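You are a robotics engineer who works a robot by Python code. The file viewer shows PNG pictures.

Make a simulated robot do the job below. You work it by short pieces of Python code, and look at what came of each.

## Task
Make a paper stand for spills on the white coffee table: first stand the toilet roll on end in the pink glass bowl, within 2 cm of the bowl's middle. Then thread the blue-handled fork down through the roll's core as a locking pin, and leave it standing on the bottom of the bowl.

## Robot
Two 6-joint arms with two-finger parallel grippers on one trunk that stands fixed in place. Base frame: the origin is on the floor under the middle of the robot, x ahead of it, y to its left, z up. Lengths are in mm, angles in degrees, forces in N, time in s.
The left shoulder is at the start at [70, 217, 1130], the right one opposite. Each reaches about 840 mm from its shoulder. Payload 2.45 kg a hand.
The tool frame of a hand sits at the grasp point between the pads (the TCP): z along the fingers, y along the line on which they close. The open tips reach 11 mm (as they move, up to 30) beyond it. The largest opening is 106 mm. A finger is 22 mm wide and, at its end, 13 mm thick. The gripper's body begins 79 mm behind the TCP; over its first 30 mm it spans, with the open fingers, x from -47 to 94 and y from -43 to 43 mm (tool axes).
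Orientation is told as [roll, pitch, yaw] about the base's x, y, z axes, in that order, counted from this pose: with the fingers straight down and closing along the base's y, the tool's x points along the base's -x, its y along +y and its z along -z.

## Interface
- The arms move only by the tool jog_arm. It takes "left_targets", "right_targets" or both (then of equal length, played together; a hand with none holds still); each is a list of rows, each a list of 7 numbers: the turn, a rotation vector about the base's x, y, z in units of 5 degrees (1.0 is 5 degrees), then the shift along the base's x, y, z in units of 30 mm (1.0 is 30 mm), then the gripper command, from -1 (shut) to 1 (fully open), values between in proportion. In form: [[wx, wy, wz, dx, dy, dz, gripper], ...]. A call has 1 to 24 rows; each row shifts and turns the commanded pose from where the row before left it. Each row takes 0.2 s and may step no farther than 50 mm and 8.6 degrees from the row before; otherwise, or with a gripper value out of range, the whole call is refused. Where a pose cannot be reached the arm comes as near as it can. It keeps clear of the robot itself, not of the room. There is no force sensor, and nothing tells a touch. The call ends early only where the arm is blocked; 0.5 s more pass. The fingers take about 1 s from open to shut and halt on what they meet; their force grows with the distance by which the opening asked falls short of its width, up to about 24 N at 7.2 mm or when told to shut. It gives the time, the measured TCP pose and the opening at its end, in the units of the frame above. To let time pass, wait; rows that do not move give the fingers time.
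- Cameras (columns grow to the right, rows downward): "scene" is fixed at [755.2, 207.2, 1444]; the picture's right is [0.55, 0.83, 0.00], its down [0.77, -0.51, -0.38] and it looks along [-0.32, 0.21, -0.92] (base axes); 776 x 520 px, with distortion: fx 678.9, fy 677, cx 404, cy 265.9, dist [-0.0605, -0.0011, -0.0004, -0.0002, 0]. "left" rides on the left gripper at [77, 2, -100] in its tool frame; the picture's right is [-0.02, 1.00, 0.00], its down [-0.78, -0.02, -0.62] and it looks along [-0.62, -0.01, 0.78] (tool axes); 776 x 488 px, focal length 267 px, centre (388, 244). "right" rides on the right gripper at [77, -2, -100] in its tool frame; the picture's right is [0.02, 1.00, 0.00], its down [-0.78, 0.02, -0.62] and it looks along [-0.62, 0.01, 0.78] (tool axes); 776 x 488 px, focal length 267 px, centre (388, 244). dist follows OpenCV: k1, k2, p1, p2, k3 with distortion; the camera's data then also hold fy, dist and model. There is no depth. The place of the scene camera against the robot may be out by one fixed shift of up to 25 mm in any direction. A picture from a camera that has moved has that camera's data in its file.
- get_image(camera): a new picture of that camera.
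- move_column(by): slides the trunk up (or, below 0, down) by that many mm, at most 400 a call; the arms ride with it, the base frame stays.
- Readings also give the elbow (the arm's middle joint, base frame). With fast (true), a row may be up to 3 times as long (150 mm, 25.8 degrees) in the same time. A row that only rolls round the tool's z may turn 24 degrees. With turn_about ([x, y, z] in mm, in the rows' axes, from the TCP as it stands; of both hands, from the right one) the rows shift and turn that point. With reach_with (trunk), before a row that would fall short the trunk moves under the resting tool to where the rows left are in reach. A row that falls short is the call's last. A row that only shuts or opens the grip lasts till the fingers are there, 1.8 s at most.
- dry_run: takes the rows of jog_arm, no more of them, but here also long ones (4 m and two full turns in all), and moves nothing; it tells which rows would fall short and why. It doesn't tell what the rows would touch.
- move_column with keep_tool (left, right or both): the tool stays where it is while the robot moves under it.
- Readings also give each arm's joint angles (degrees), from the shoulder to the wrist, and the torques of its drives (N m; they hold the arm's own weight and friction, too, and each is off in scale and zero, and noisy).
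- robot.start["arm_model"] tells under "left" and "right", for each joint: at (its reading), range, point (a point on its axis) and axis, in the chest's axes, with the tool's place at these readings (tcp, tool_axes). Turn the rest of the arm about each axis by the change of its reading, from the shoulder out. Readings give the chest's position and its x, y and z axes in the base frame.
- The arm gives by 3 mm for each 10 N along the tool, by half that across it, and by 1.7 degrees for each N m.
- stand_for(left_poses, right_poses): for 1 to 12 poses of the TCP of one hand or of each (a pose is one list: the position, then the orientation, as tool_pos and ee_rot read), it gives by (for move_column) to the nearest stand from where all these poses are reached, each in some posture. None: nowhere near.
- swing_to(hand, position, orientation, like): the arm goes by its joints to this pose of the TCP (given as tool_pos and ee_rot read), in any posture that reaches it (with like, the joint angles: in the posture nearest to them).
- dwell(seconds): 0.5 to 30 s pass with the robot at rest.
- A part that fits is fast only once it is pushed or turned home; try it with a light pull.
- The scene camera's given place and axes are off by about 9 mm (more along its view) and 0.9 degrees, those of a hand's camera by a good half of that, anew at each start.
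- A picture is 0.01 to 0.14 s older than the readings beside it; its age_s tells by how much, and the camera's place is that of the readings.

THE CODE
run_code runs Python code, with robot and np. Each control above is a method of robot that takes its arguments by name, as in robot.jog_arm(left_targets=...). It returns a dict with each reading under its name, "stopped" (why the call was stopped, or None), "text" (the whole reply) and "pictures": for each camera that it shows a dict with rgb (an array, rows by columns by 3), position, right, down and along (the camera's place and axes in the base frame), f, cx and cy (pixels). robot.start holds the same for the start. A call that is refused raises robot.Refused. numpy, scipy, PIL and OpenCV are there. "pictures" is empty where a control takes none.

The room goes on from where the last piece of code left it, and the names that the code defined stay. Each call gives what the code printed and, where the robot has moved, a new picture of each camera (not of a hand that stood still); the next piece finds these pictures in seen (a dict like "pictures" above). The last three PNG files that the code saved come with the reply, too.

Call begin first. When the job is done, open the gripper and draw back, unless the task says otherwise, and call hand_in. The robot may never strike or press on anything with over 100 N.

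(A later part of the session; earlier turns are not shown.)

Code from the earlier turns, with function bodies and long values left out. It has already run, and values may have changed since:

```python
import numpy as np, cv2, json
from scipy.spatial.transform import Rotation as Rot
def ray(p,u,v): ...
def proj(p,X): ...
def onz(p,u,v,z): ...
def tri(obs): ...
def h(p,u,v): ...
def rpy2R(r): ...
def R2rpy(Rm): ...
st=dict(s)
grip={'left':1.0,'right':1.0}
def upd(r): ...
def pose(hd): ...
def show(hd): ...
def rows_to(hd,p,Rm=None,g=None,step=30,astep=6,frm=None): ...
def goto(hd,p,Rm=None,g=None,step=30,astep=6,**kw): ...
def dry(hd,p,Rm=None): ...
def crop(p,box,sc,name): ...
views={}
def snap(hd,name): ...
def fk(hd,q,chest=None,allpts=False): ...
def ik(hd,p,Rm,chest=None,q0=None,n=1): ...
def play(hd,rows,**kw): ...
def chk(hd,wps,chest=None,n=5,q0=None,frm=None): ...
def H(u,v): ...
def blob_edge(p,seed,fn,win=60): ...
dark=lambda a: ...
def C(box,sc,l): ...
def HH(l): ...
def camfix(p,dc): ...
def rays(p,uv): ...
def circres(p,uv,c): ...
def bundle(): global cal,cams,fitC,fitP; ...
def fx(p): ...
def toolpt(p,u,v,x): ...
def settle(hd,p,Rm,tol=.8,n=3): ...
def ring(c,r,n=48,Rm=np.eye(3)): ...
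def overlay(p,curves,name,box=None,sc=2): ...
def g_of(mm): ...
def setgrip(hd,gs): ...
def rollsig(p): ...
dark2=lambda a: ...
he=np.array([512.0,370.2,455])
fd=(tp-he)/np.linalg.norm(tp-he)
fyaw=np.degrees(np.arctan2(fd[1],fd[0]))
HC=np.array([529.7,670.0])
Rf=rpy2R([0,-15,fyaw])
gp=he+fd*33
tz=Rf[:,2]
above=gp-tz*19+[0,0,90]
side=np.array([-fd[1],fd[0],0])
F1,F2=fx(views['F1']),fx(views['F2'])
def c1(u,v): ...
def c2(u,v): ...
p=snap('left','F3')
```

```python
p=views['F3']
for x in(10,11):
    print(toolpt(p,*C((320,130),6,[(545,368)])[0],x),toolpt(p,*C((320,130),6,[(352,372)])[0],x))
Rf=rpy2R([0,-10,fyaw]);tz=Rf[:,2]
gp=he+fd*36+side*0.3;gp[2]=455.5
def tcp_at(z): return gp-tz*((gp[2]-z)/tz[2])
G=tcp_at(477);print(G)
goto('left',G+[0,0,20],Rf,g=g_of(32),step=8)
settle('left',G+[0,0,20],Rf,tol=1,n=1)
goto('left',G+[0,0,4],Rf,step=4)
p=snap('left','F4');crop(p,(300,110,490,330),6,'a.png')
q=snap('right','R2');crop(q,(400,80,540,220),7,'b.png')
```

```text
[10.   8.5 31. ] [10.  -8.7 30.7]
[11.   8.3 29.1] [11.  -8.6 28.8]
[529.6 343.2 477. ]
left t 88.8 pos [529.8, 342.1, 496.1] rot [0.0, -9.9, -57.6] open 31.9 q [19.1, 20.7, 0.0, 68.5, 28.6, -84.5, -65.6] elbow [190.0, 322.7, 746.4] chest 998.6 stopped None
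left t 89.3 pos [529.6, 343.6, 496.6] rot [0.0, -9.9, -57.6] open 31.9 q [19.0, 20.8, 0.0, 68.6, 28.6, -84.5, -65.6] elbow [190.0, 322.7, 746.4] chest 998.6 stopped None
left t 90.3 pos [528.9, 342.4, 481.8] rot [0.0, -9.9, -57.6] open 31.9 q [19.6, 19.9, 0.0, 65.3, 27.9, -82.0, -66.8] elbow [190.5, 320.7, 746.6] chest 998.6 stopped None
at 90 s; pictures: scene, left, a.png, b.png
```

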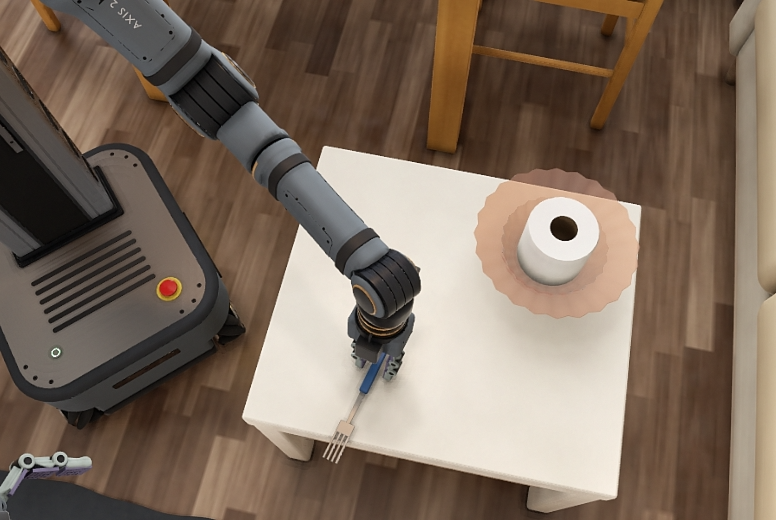

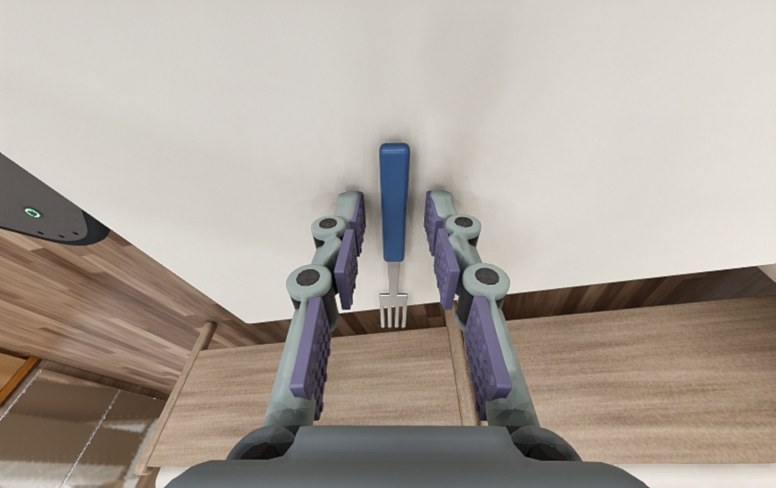

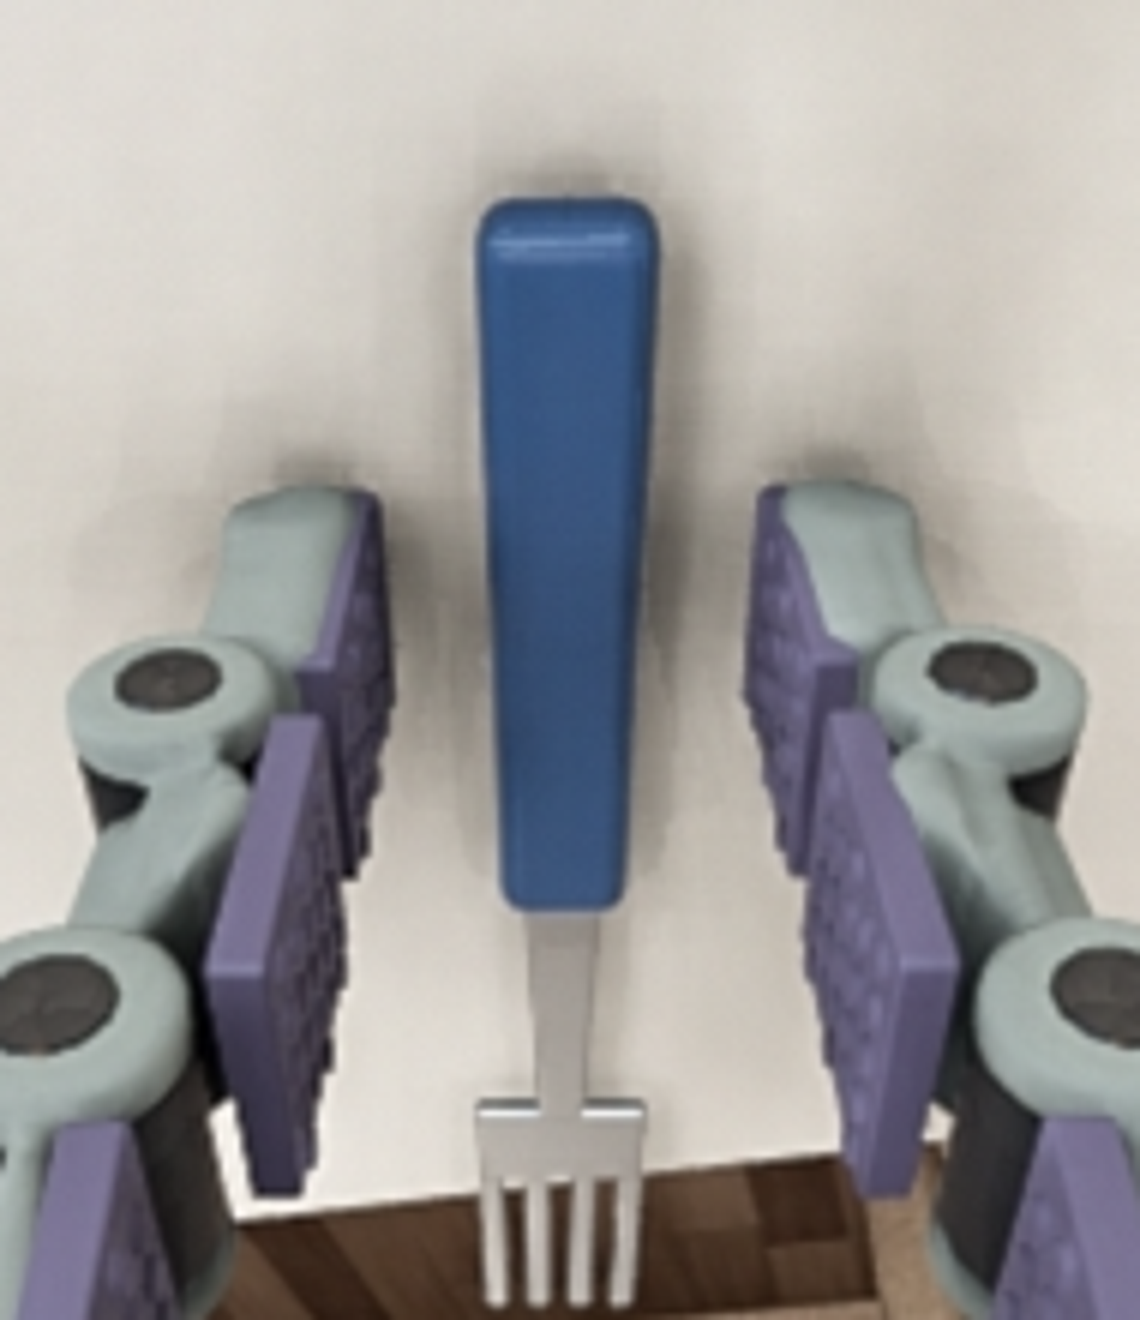

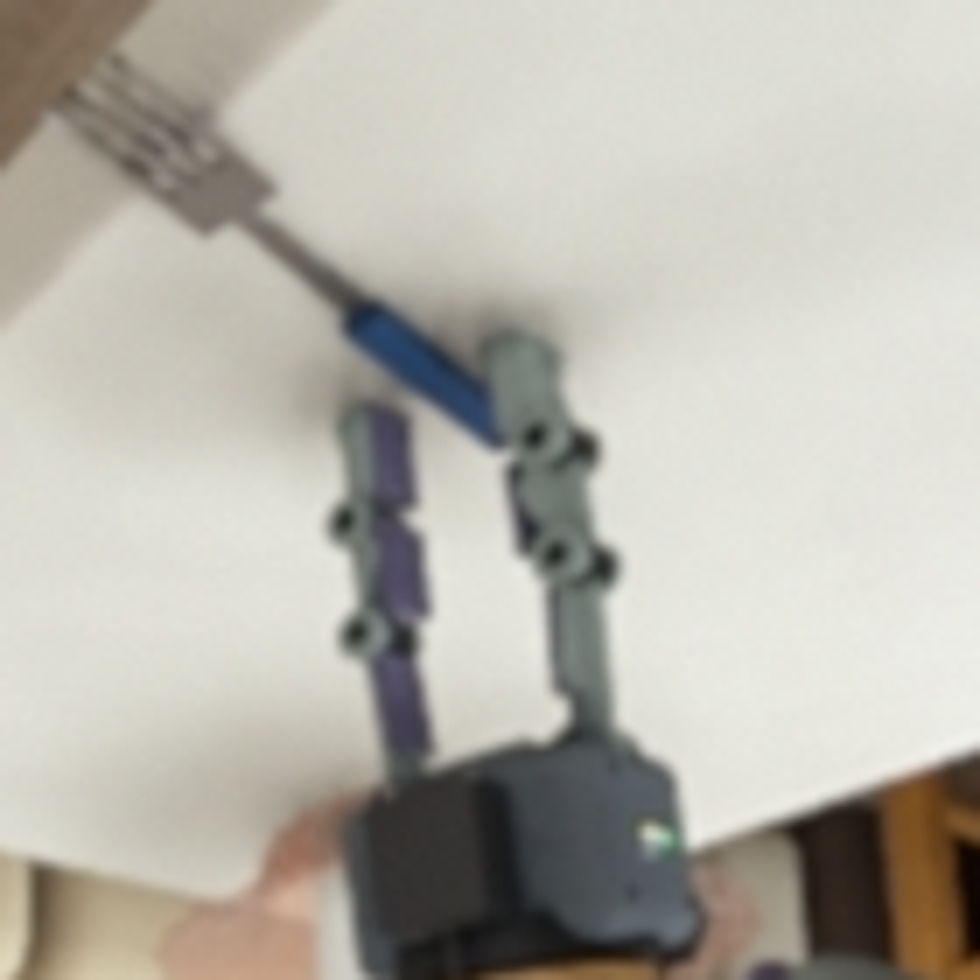

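```python
def mount(p):
    t,Rm=p['tcp'];return Rm.T@(p['position']-t),Rm.T@np.stack([p['right'],p['down'],p['along']],1)
for n in('L0','L4','L6','F1','F3','F4'): print(n,mount(views[n])[0],np.array2string(mount(views[n])[1][:,2],precision=4))
ms=[mount(views[n]) for n in('L0','L1','L3','L4','L5','L6','L9','L12','L19','F4')]
mp=np.median([m[0] for m in ms],0);mR=np.median([m[1] for m in ms],0);print(mp)
TC=camfix(dict(position=mp,right=mR[:,0],down=mR[:,1],along=mR[:,2],f=267.3,cx=388.,cy=244.),cal['left'])
def tpt(u,v,x=None,y=None):
    o,d=ray(TC,u,v)
    return o+d*((x-o[0])/d[0] if x is not None else (y-o[1])/d[1])
for nm,uv in(('open R',C((200,0),3,[(945,628)])[0]),('open L',C((200,0),3,[(232,636)])[0]),('open far R',C((200,0),3,[(901,738)])[0]),('open far L',C((200,0),3,[(274,745)])[0]),('32 R',C((300,110),6,[(770,485)])[0]),('32 L',C((300,110),6,[(368,491)])[0]),('32 far R',C((300,110),6,[(742,697)])[0]),('14 R',C((320,130),6,[(545,368)])[0])):
    print(nm,uv,tpt(*uv,x=-11 if 'far' in nm else 11),tpt(*uv,x=-10 if 'far' in nm else 10))
```

```text
L0 [  76.6    0.7 -100.9] [-0.6237 -0.0124  0.7816]
L4 [  77.3    1.7 -101.4] [-0.622  -0.0116  0.7829]
L6 [  75.6    0.7 -101.1] [-0.6199 -0.0155  0.7845]
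F1 [ 76.7   2.3 -99.3] [-0.6221 -0.0139  0.7829]
F3 [  78.1    0.6 -100.5] [-0.6223 -0.0125  0.7826]
F4 [ 76.5   2.5 -99.2] [-0.6236 -0.0142  0.7815]
[  76.6    1.6 -101. ]
open R [514.7 209. ] [11.  55.2  7. ] [10.  56.1  8.7]
open L [277.  211.7] [ 11.  -53.8   6.8] [ 10.  -54.6   8.5]
open far R [500.  245.7] [-11.   54.1   7.7] [-10.   53.5   6.5]
open far L [291. 248.] [-11.  -52.8   7.2] [-10.  -52.2   5.9]
32 R [427.9 190.4] [11.  17.9 26.1] [10.  18.1 28. ]
32 L [360.9 191.4] [ 11.  -16.6  25.9] [ 10.  -16.9  27.8]
32 far R [423.2 225.8] [-11.   16.9  26.1] [-10.   16.7  24.7]
14 R [410.4 190.9] [11.   8.9 25.8] [10.   9.  27.7]
at 90 s; pictures: none, as the robot has not moved
```

```python
play('left',[[0,0,0,0,0,-1.3/30,grip['left']]]*2);show('left');print(st['left_joint torques'])
p=snap('left','F5');crop(p,(300,110,490,330),5,'a.png')
setgrip('left',[g_of(x) for x in(26,21,17,12,6)]+[-1]);print(st['left_joint torques'])
p=snap('left','F6');crop(p,(300,110,490,330),5,'b.png')
```

```text
left t 90.9 pos [528.9, 342.1, 481.5] rot [0.1, -9.8, -57.6] open 32.2 q [19.7, 19.8, 0.0, 65.1, 27.8, -81.9, -66.8] elbow [190.5, 320.7, 746.6] chest 998.7 stopped None
[13.03, 4.29, 0.16, 7.69, 0.39, 0.13, 0.02]
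left t 93.0 pos [529.4, 341.2, 482.1] rot [0.0, -10.0, -57.7] open 13.9 q [19.6, 19.9, 0.0, 65.1, 28.0, -81.9, -66.9] elbow [190.5, 320.7, 746.6] chest 998.7 stopped None
[13.6, 3.65, 0.22, 7.49, 0.4, 0.17, 0.02]
at 93 s; pictures: scene, left, a.png, b.png
```

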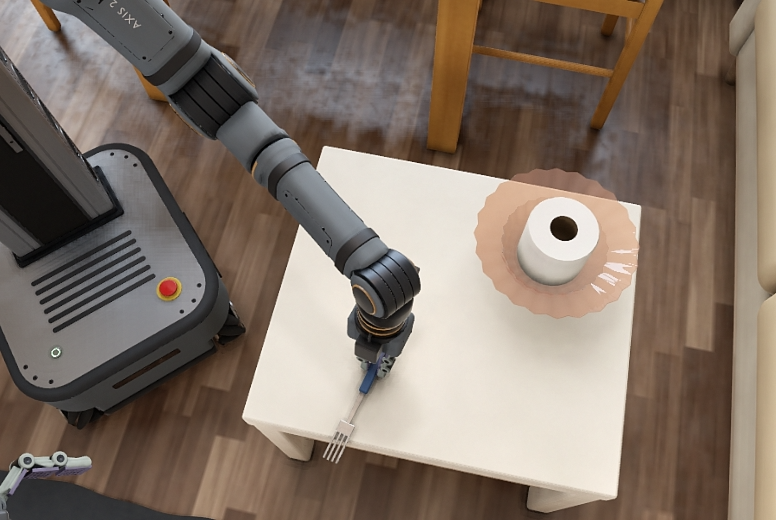

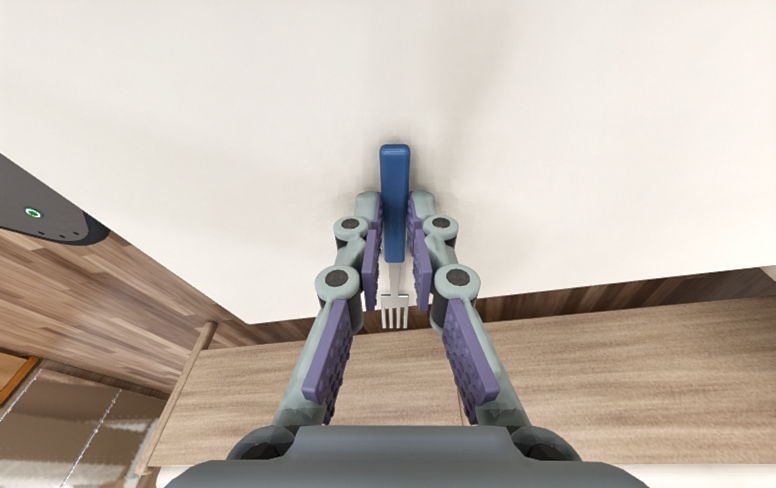

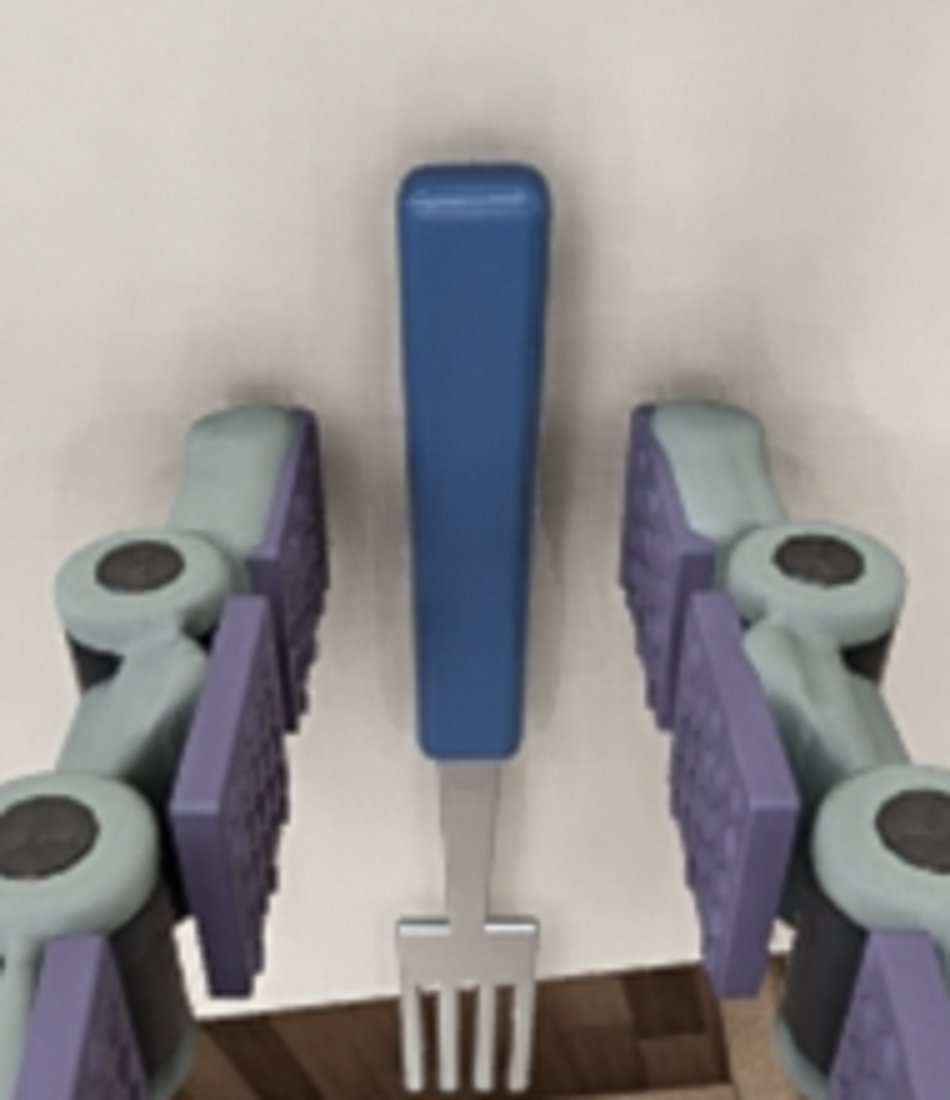

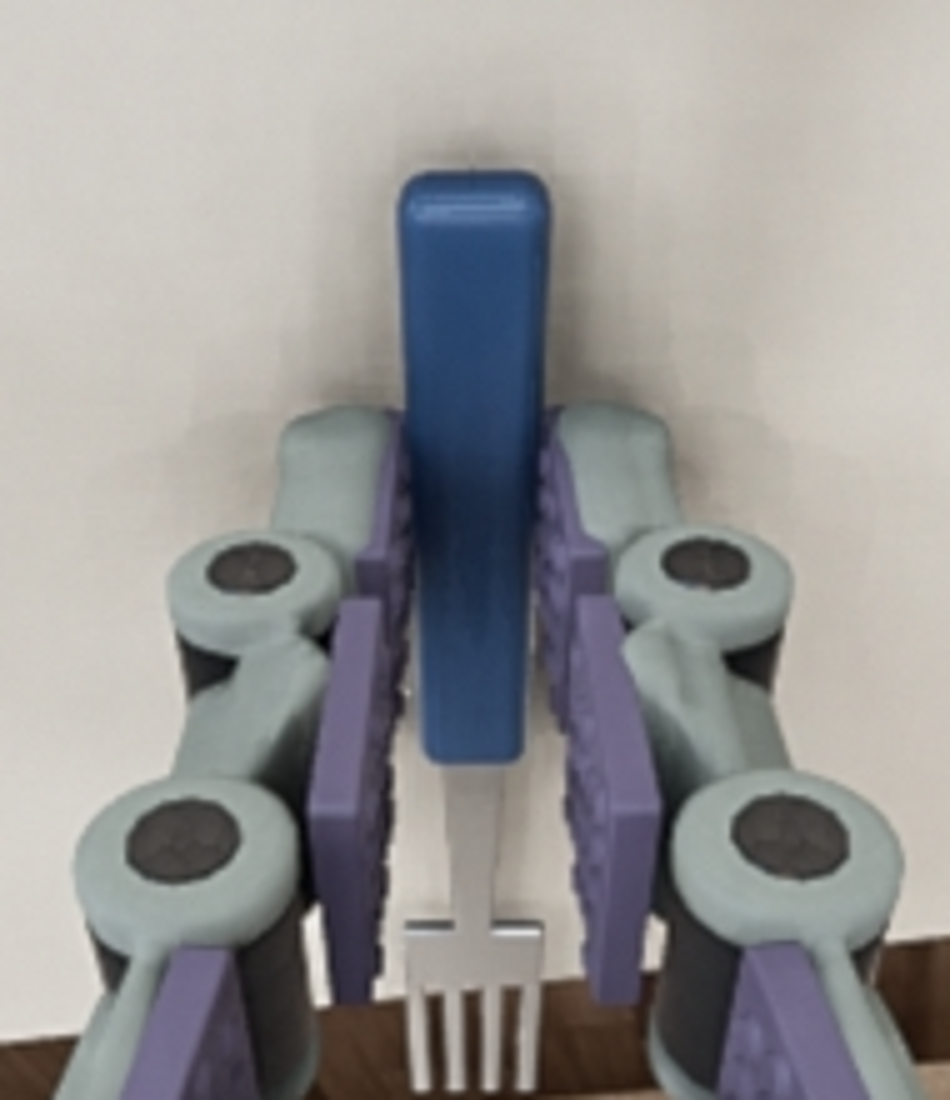

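```python
t,_=pose('left');Fgrab=pose('left')
goto('left',t+[0,0,25],Rf,step=4)
p=snap('left','F7');crop(p,(300,110,490,330),5,'a.png')
goto('left',t+[0,0,100],Rf,step=12)
p=snap('left','F8');crop(p,(300,110,490,330),5,'b.png')
```

```text
left t 94.8 pos [527.6, 343.0, 506.0] rot [-0.2, -10.0, -57.1] open 13.9 q [18.6, 21.3, 0.0, 70.4, 29.1, -85.8, -64.4] elbow [185.9, 325.3, 747.2] chest 998.6 stopped None
left t 96.7 pos [529.8, 341.6, 580.3] rot [-0.1, -9.9, -57.5] open 13.9 q [19.4, 24.8, 0.0, 82.1, 32.7, -97.2, -59.5] elbow [187.1, 343.7, 753.4] chest 998.6 stopped None
at 97 s; pictures: scene, left, a.png, b.png
```

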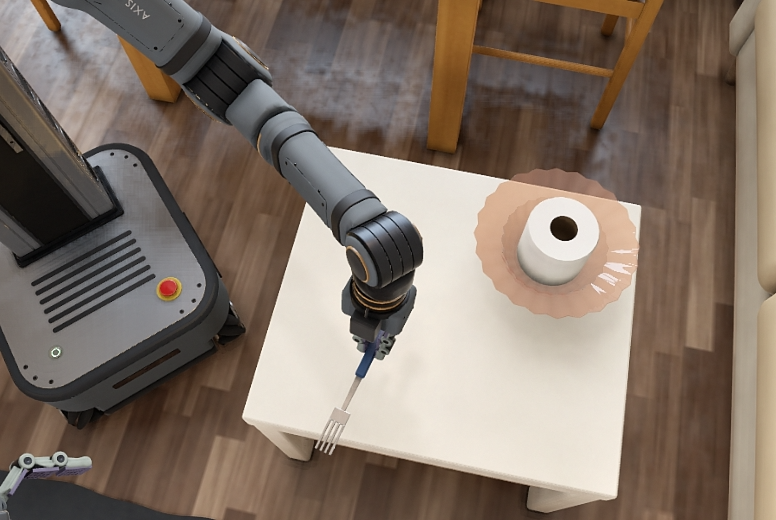

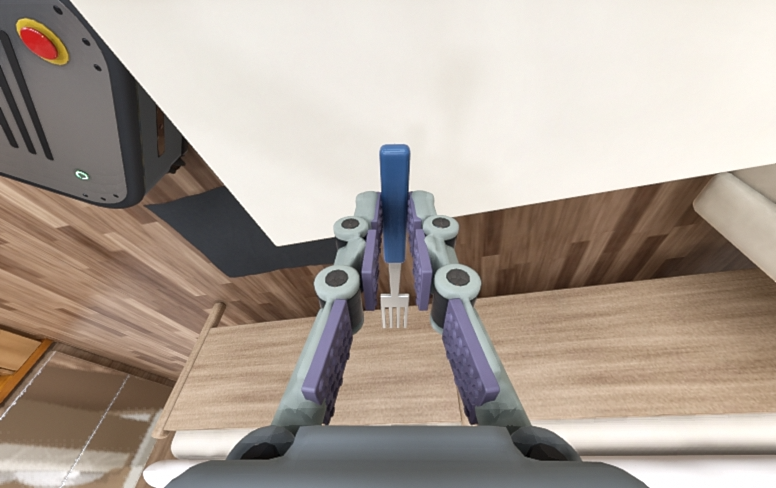

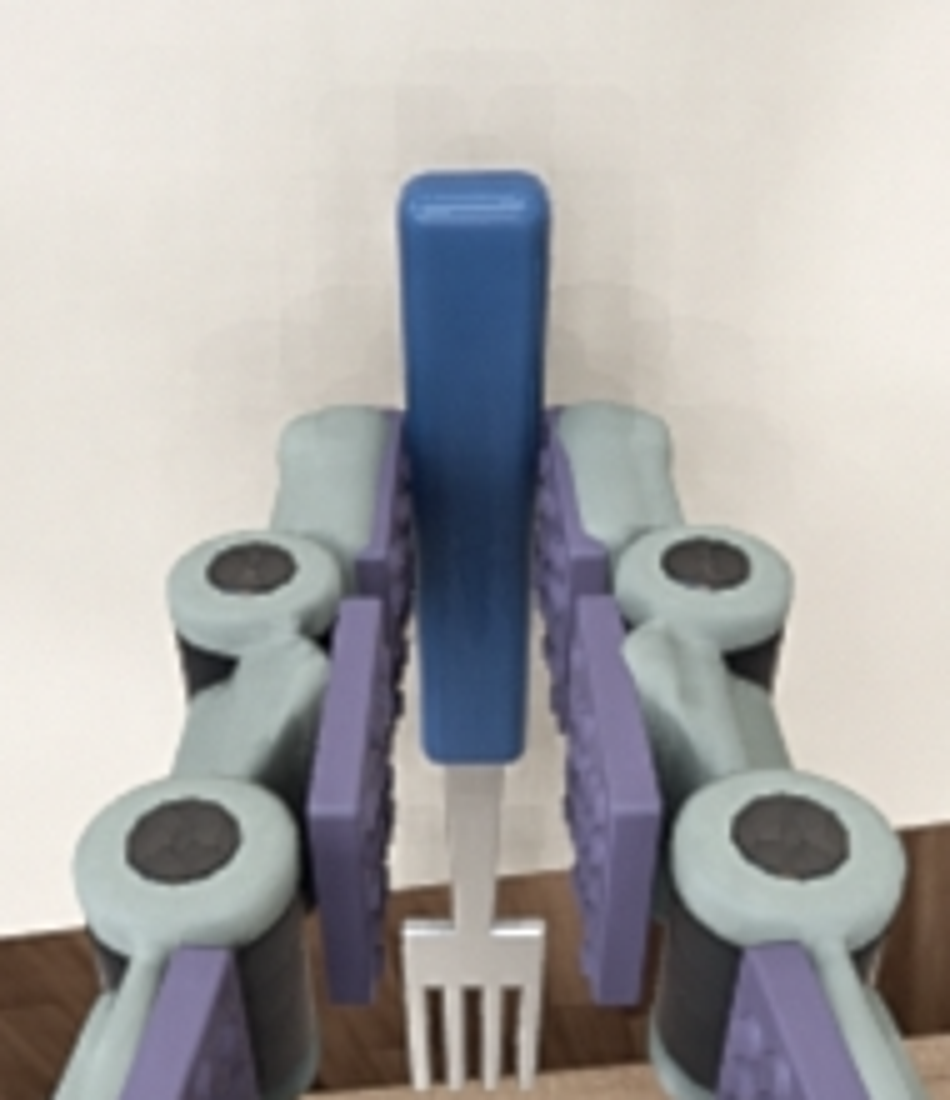

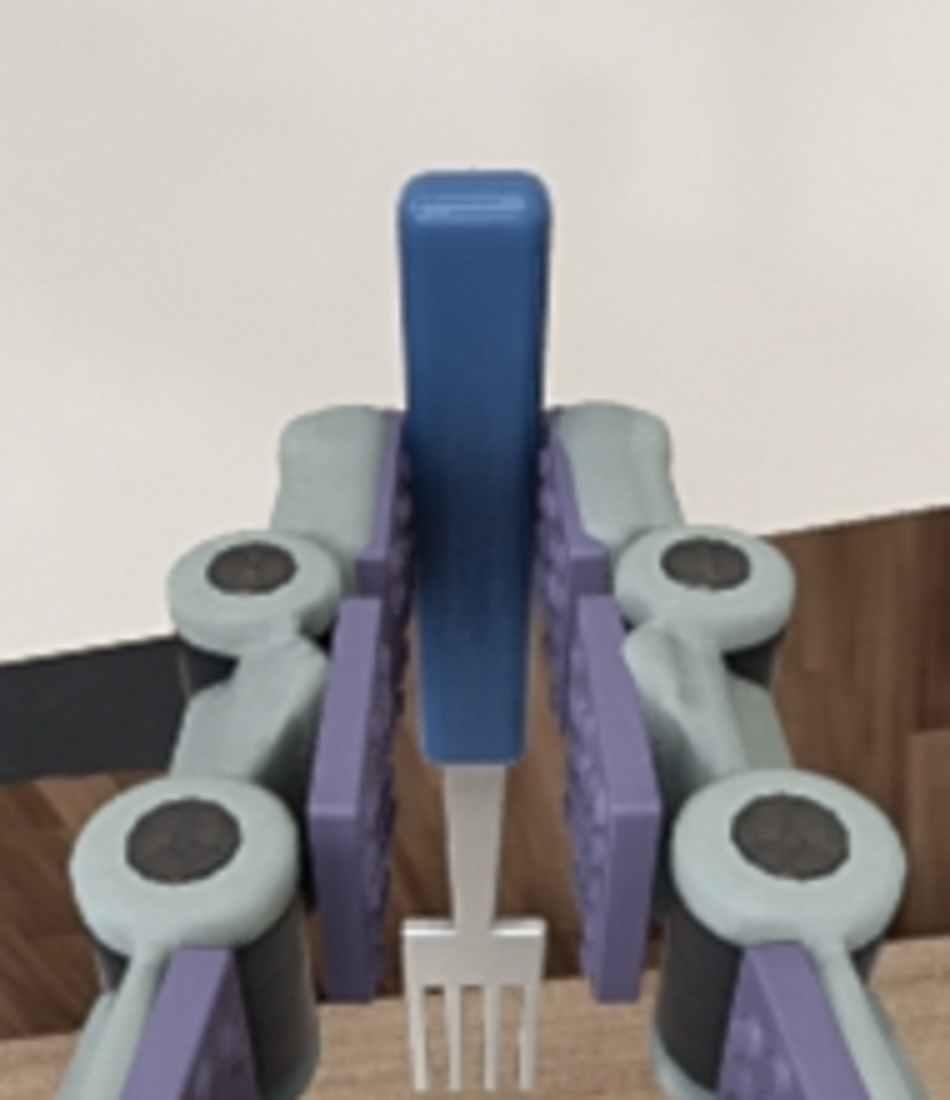

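```python
t,Rm=Fgrab
tipw=onz(fx(views['F6']),394.6,328.2,455.5);print('tip world at grab',tipw)
tipT=Rm.T@(tipw-t);endT=Rm.T@(np.r_[he[:2],455.8]-t);print(tipT,endT,proj(TC,[tipT,endT]))
axT=(tipT-endT)/np.linalg.norm(tipT-endT);print(np.array2string(axT,precision=3))
def Rins(hd_):
    Rm=rpy2R([0,80,hd_-180]);a=Rm@axT;w=np.cross(a,[0,0,-1]);return Rot.from_rotvec(w).as_matrix()@Rm
def tcp_for(tip,Rm): return np.array(tip,float)-Rm@tipT
for hd_ in(50,60,70):
    print('heading',hd_)
    Ri=Rins(hd_)
    chk('left',[([520,420,640],rpy2R([0,5,-70])),([500,520,700],rpy2R([0,40,-95])),(tcp_for([495,590,580],Ri),Ri),(tcp_for([*HC,580],Ri),Ri),(tcp_for([*HC,452],Ri),Ri),(tcp_for([*HC,452],Ri)-Ri[:,2]*80,Ri)])
```

```text
tip world at grab [612.6 214.3 455.5]
[-144.8    2.5   52.5] [37.9  0.8 20. ] [[396.4 325.6]
 [394.8 141.3]]
[-0.984  0.009  0.175]
heading 50
[520. 420. 640.] [  0.   5. -70.] q [  27.   29.    0.   80.   22. -109.  -77.] err 0.0 margin 6 elbow [214. 360. 781.]
[500. 520. 700.] [  0.  40. -95.] q [  19.   32.    0.   93.   -8. -104. -106.] err 0.0 margin 4 elbow [178. 375. 771.]
[477.2 570.5 731.8] [  -3.    79.9 -133. ] q [-25.  64.   0. 110. -28. -67. -79.] err 0.0 margin 17 elbow [ 41. 483. 868.]
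[511.9 650.5 731.8] [  -3.    79.9 -133. ] q [-15.  62.   0.  94. -26. -52. -82.] err 0.0 margin 37 elbow [ 63. 478. 856.]
[511.9 650.5 603.8] [  -3.    79.9 -133. ] q [ -3.  38.   0.  70. -57. -37. -73.] err 0.0 margin 54 elbow [ 88. 400. 765.]
[461.4 590.1 617.8] [  -3.    79.9 -133. ] q [-19.  41.   0.  91. -51. -50. -75.] err 0.0 margin 47 elbow [ 25. 411. 777.]
heading 60
[520. 420. 640.] [  0.   5. -70.] q [  27.   29.    0.   80.   22. -109.  -77.] err 0.0 margin 6 elbow [214. 360. 781.]
[500. 520. 700.] [  0.  40. -95.] q [  19.   32.    0.   93.   -8. -104. -106.] err 0.0 margin 4 elbow [178. 375. 771.]
[480.9 567.7 731.8] [  -3.    79.9 -123. ] q [-12.  46.   0. 107. -34. -73. -93.] err 0.0 margin 16 elbow [ 55. 431. 792.]
[515.6 647.7 731.8] [  -3.    79.9 -123. ] q [ -3.  50.   0.  91. -30. -61. -93.] err 0.0 margin 40 elbow [ 88. 443. 806.]
[515.6 647.7 603.8] [  -3.    79.9 -123. ] q [  4.  33.   0.  66. -57. -46. -79.] err 0.0 margin 56 elbow [117. 378. 752.]
[476.3 579.5 617.8] [  -3.    79.9 -123. ] q [ -9.  31.   0.  87. -53. -58. -83.] err 0.0 margin 54 elbow [ 59. 371. 744.]
heading 70
[520. 420. 640.] [  0.   5. -70.] q [  27.   29.    0.   80.   22. -109.  -77.] err 0.0 margin 6 elbow [214. 360. 781.]
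[500. 520. 700.] [  0.  40. -95.] q [  19.   32.    0.   93.   -8. -104. -106.] err 0.0 margin 4 elbow [178. 375. 771.]
[484.9 565.6 731.8] [  -3.    79.9 -113. ] q [  -2.   35.    0.  102.  -43.  -78. -100.] err 0.0 margin 15 elbow [ 89. 385. 753.]
[519.6 645.6 731.8] [  -3.    79.9 -113. ] q [  7.  40.   0.  85. -38. -68. -98.] err 0.0 margin 38 elbow [125. 408. 777.]
[519.6 645.6 603.8] [  -3.    79.9 -113. ] q [ 12.  28.   0.  60. -60. -55. -80.] err 0.0 margin 50 elbow [155. 356. 749.]
[492.8 571.6 617.8] [  -3.    79.9 -113. ] q [  2.  24.   0.  80. -59. -65. -86.] err 0.0 margin 47 elbow [106. 335. 728.]
at 97 s; pictures: none, as the robot has not moved
```

```python
t,Rm=Fgrab
def onplane_tool(u,v,z):
    o,d=ray(TC,u,v);ow=t+Rm@o;dw=Rm@d;return o+d*(z-ow[2])/dw[2]
tipT=onplane_tool(394.6,328.2,456);endT=onplane_tool(394.8,147,456);print(tipT,endT,np.linalg.norm(tipT-endT))
axT=(tipT-endT)/np.linalg.norm(tipT-endT)
Ri=Rins(60);print(R2rpy(Ri))
r=upd(robot.move_column(by=50));show('left')
wps=[([530,400,660],rpy2R([0,10,-72])),([510,460,700],rpy2R([0,45,-98])),(tcp_for([490,540,590],Ri),Ri)]
chk('left',wps)
for p_,R_ in wps: goto('left',p_,R_,step=15,astep=4)
p=snap('left','I0');crop(p,(280,110,500,440),4,'a.png')
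```

```text
[-149.5    0.8   52.9] [35.3  0.8 20.3] 187.65236313875354
[   0.   80. -120.]
left t 97.9 pos [530.5, 340.0, 630.9] rot [-0.1, -9.9, -57.5] open 13.9 q [19.5, 24.7, 0.0, 82.3, 32.6, -97.5, -59.4] elbow [185.5, 338.4, 802.6] chest 1047.6 stopped None
[530. 400. 660.] [ -0.  10. -72.] q [  28.   22.    0.   77.   10. -107.  -80.] err 0.0 margin 8 elbow [225. 326. 817.]
[510. 460. 700.] [ -0.  45. -98.] q [  15.   17.    0.   93.  -27.  -98. -108.] err 0.0 margin 8 elbow [173. 304. 781.]
[476.3 517.8 746.4] [   0.   80. -120.] q [-12.  31.   0. 107. -48. -70. -97.] err 0.0 margin 23 elbow [ 48. 367. 791.]
left t 99.7 pos [529.2, 401.3, 661.2] rot [-0.2, 9.9, -72.0] open 13.9 q [27.2, 21.9, 0.0, 77.9, 10.1, -107.8, -79.6] elbow [225.0, 331.4, 816.0] chest 1047.6 stopped None
left t 102.3 pos [509.4, 459.2, 698.6] rot [0.2, 44.8, -98.4] open 13.9 q [14.4, 17.5, 0.0, 94.0, -27.1, -97.7, -107.7] elbow [166.2, 306.2, 780.3] chest 1047.6 stopped None
left t 105.0 pos [477.7, 517.7, 746.7] rot [0.1, 80.3, -119.8] open 13.9 q [-11.6, 30.1, 0.0, 107.4, -48.8, -69.6, -97.3] elbow [46.0, 365.7, 789.9] chest 1048.5 stopped None
at 105 s; pictures: scene, right, left, a.png
```

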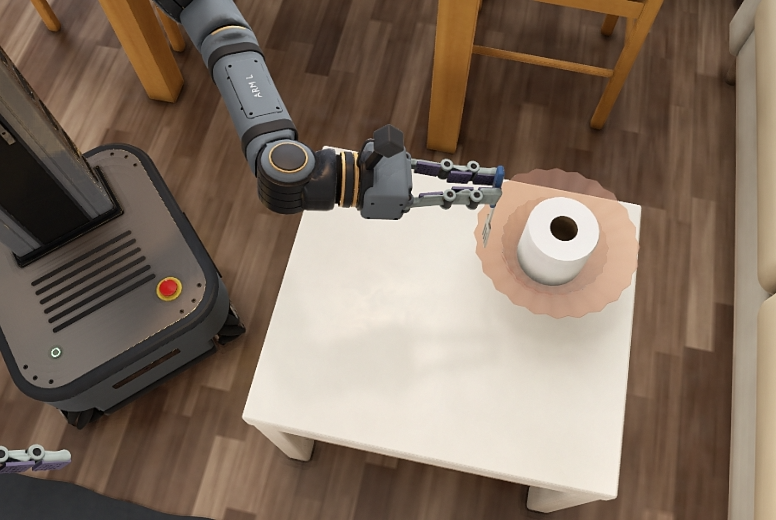

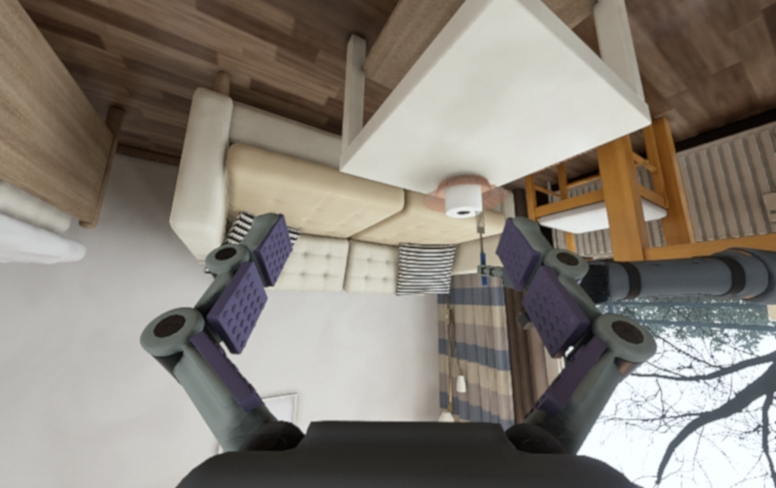

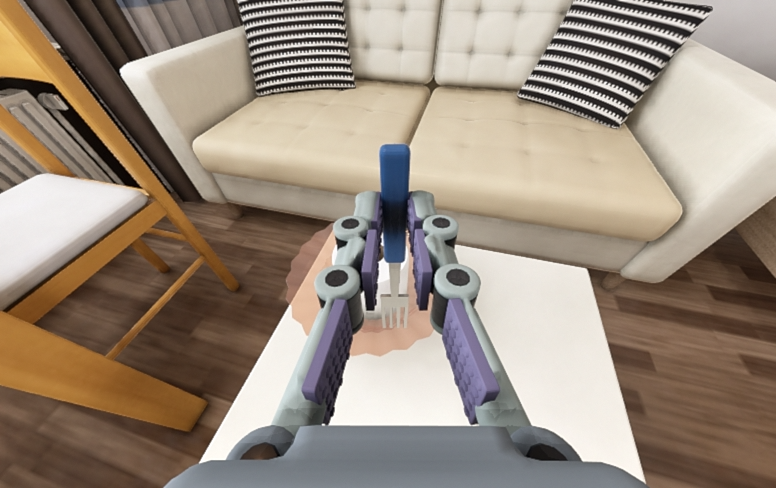

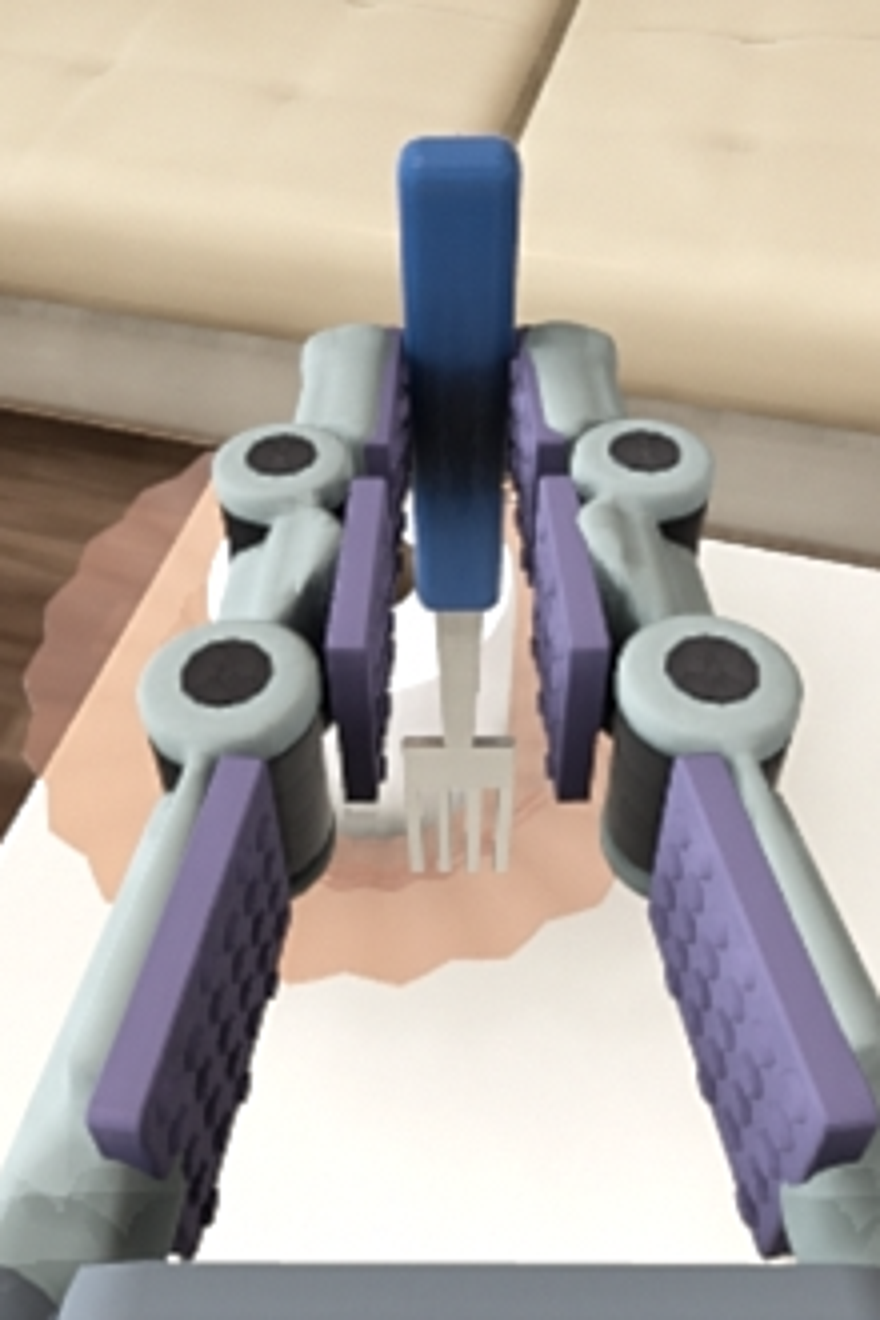

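```python
G=tcp_for([*HC,585],Ri)
goto('left',G,Ri,step=15)
G=tcp_for([*HC,570],Ri)
goto('left',G,Ri,step=5);settle('left',G,Ri,tol=1.2,n=2)
def look3(tag):
    p=snap('left',tag);t,Rm=pose('left');tip=t+Rm@tipT;print('tip',tip,'axis',np.array2string(Rm@axT,precision=3))
    line=np.array([t+Rm@(tipT+(endT-tipT)*k) for k in np.linspace(0,1,9)])
    overlay(p,[ring([*HC,552],20.4,24),line],'a.png',(335,260,455,400),7)
    sp=robot.get_image(camera='scene')['pictures']['scene'];sp['hand']='scene';views[tag+'s']=sp
    overlay(sp,[ring([*HC,552],20.4,12),line],'b.png',(510,140,640,290),7)
    q=snap('right',tag+'r');overlay(q,[ring([*HC,552],20.4,12),line],'c.png',(415,170,515,290),7)
look3('I1')
```

```text
left t 107.4 pos [515.9, 647.8, 739.3] rot [0.3, 79.6, -119.6] open 13.9 q [-2.7, 44.4, 0.0, 85.8, -37.0, -56.6, -89.6] elbow [86.8, 423.9, 833.3] chest 1046.9 stopped None
left t 108.3 pos [513.0, 647.3, 728.1] rot [0.1, 80.1, -119.8] open 13.9 q [-2.6, 42.7, 0.0, 84.0, -39.9, -55.4, -88.1] elbow [88.4, 420.4, 830.2] chest 1046.9 stopped None
left t 109.4 pos [515.7, 647.7, 725.6] rot [-0.1, 79.9, -120.1] open 13.9 q [-2.0, 42.3, 0.0, 83.4, -40.0, -55.0, -88.5] elbow [90.6, 418.6, 826.8] chest 1046.9 stopped None
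tip [529.3 669.7 569.2] axis [-0.001 -0.001 -1.   ]
at 109 s; pictures: scene, left, a.png, b.png, c.png
```

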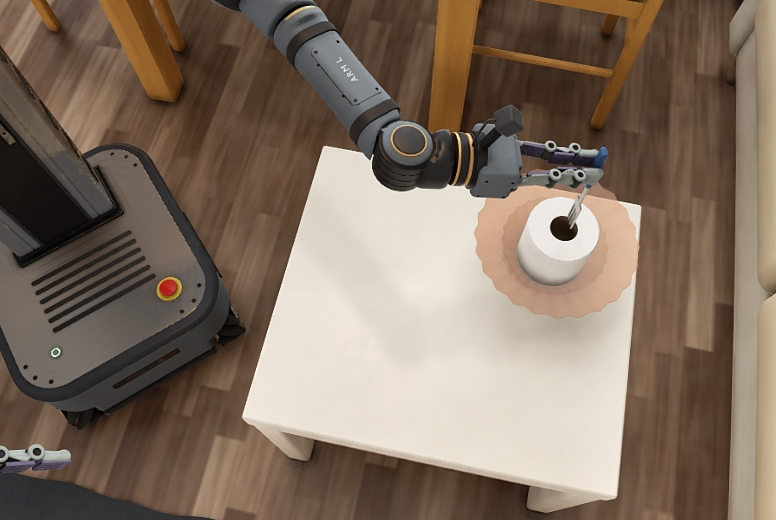

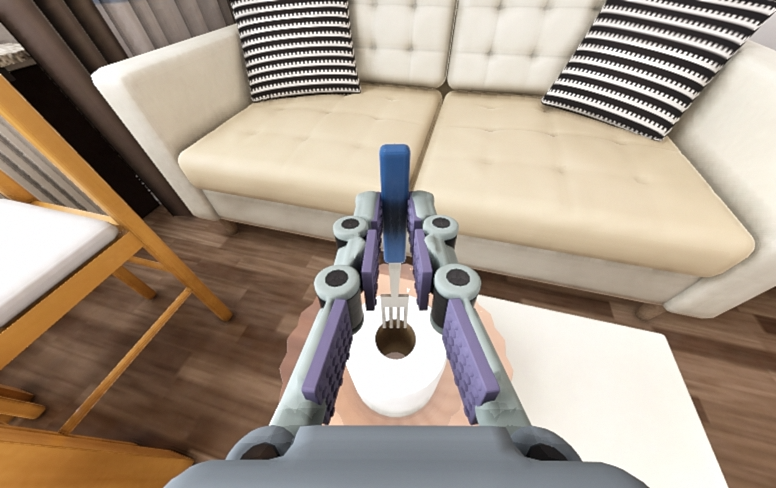

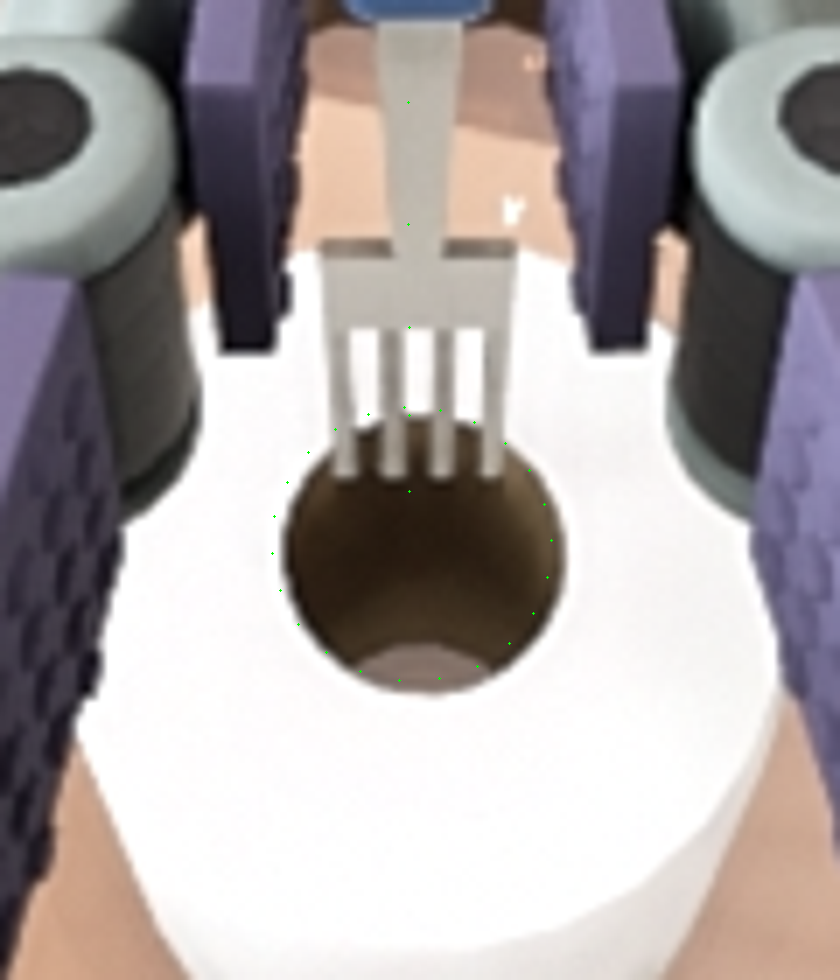

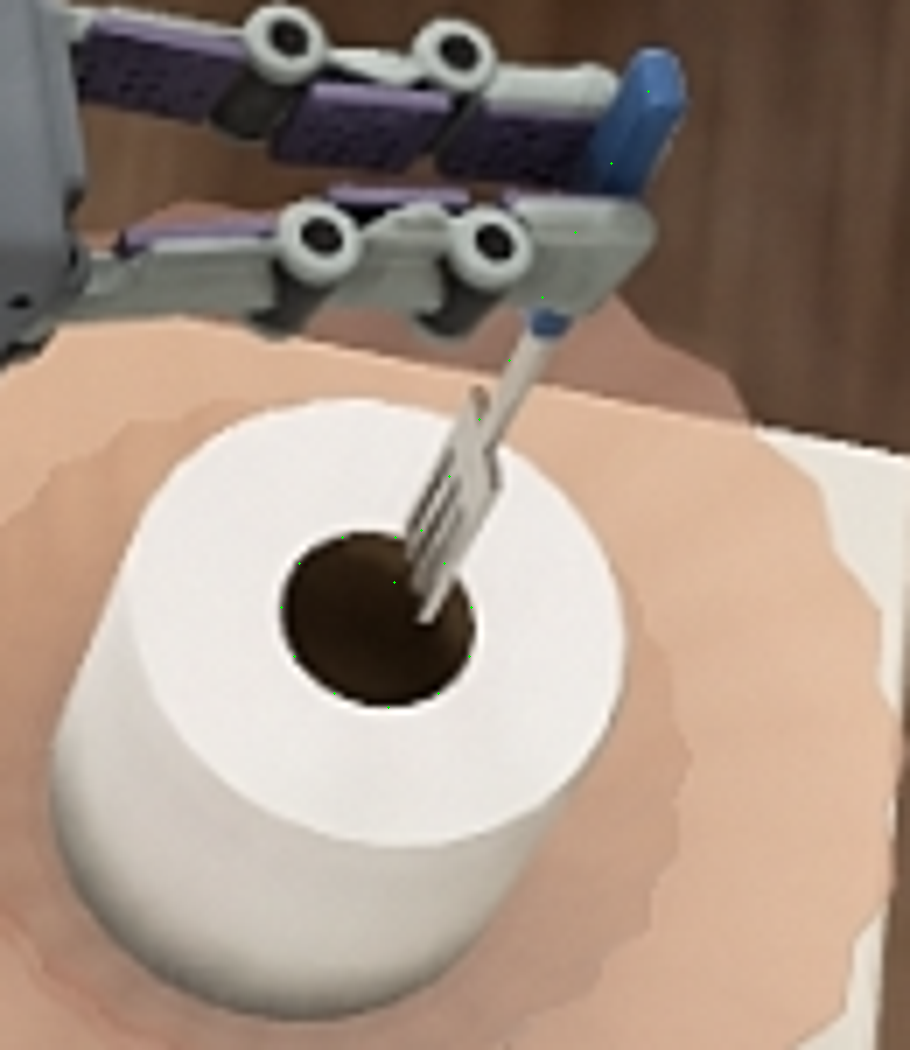

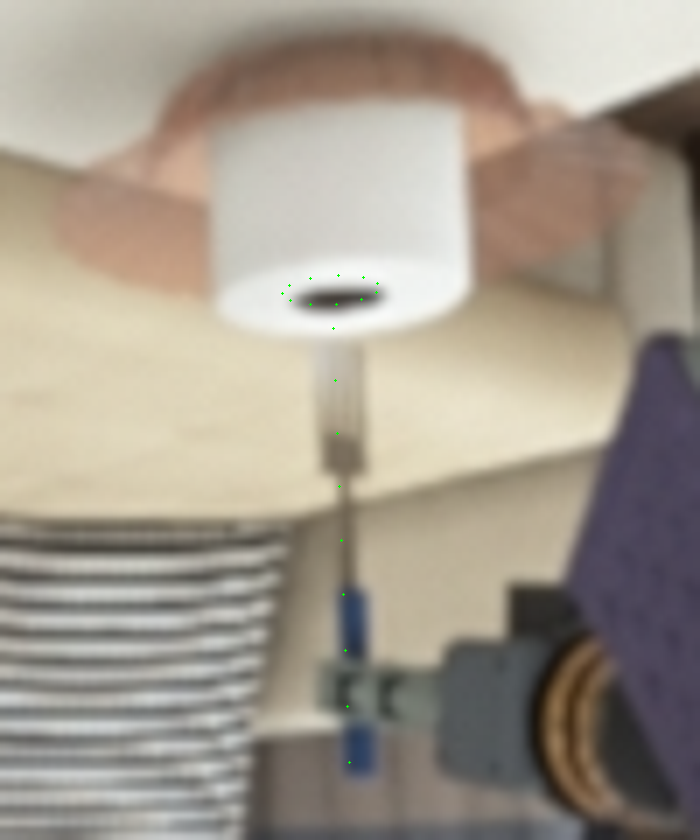

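```python
hv=np.array([np.cos(np.radians(60)),np.sin(np.radians(60)),0])
tipT=tipT+Ri.T@(hv*4);endT=endT+Ri.T@(hv*3.5)
G=tcp_for([*HC,562],Ri)
goto('left',G,Ri,step=4)
G=tcp_for([*HC,540],Ri)
goto('left',G,Ri,step=4)
look3('I2')
```

```text
left t 110.4 pos [515.3, 645.0, 719.8] rot [0.1, 80.3, -119.8] open 13.9 q [-1.8, 40.8, 0.0, 82.3, -42.5, -54.4, -87.4] elbow [94.1, 410.9, 822.5] chest 1046.9 stopped None
left t 112.2 pos [514.1, 643.1, 694.7] rot [-0.6, 79.8, -120.4] open 13.9 q [-0.7, 38.0, 0.0, 78.5, -46.0, -52.1, -85.5] elbow [96.1, 396.6, 812.7] chest 1046.9 stopped None
tip [529.2 668.5 538.2] axis [-0.003 -0.002 -1.   ]
at 112 s; pictures: scene, left, a.png, b.png, c.png
```

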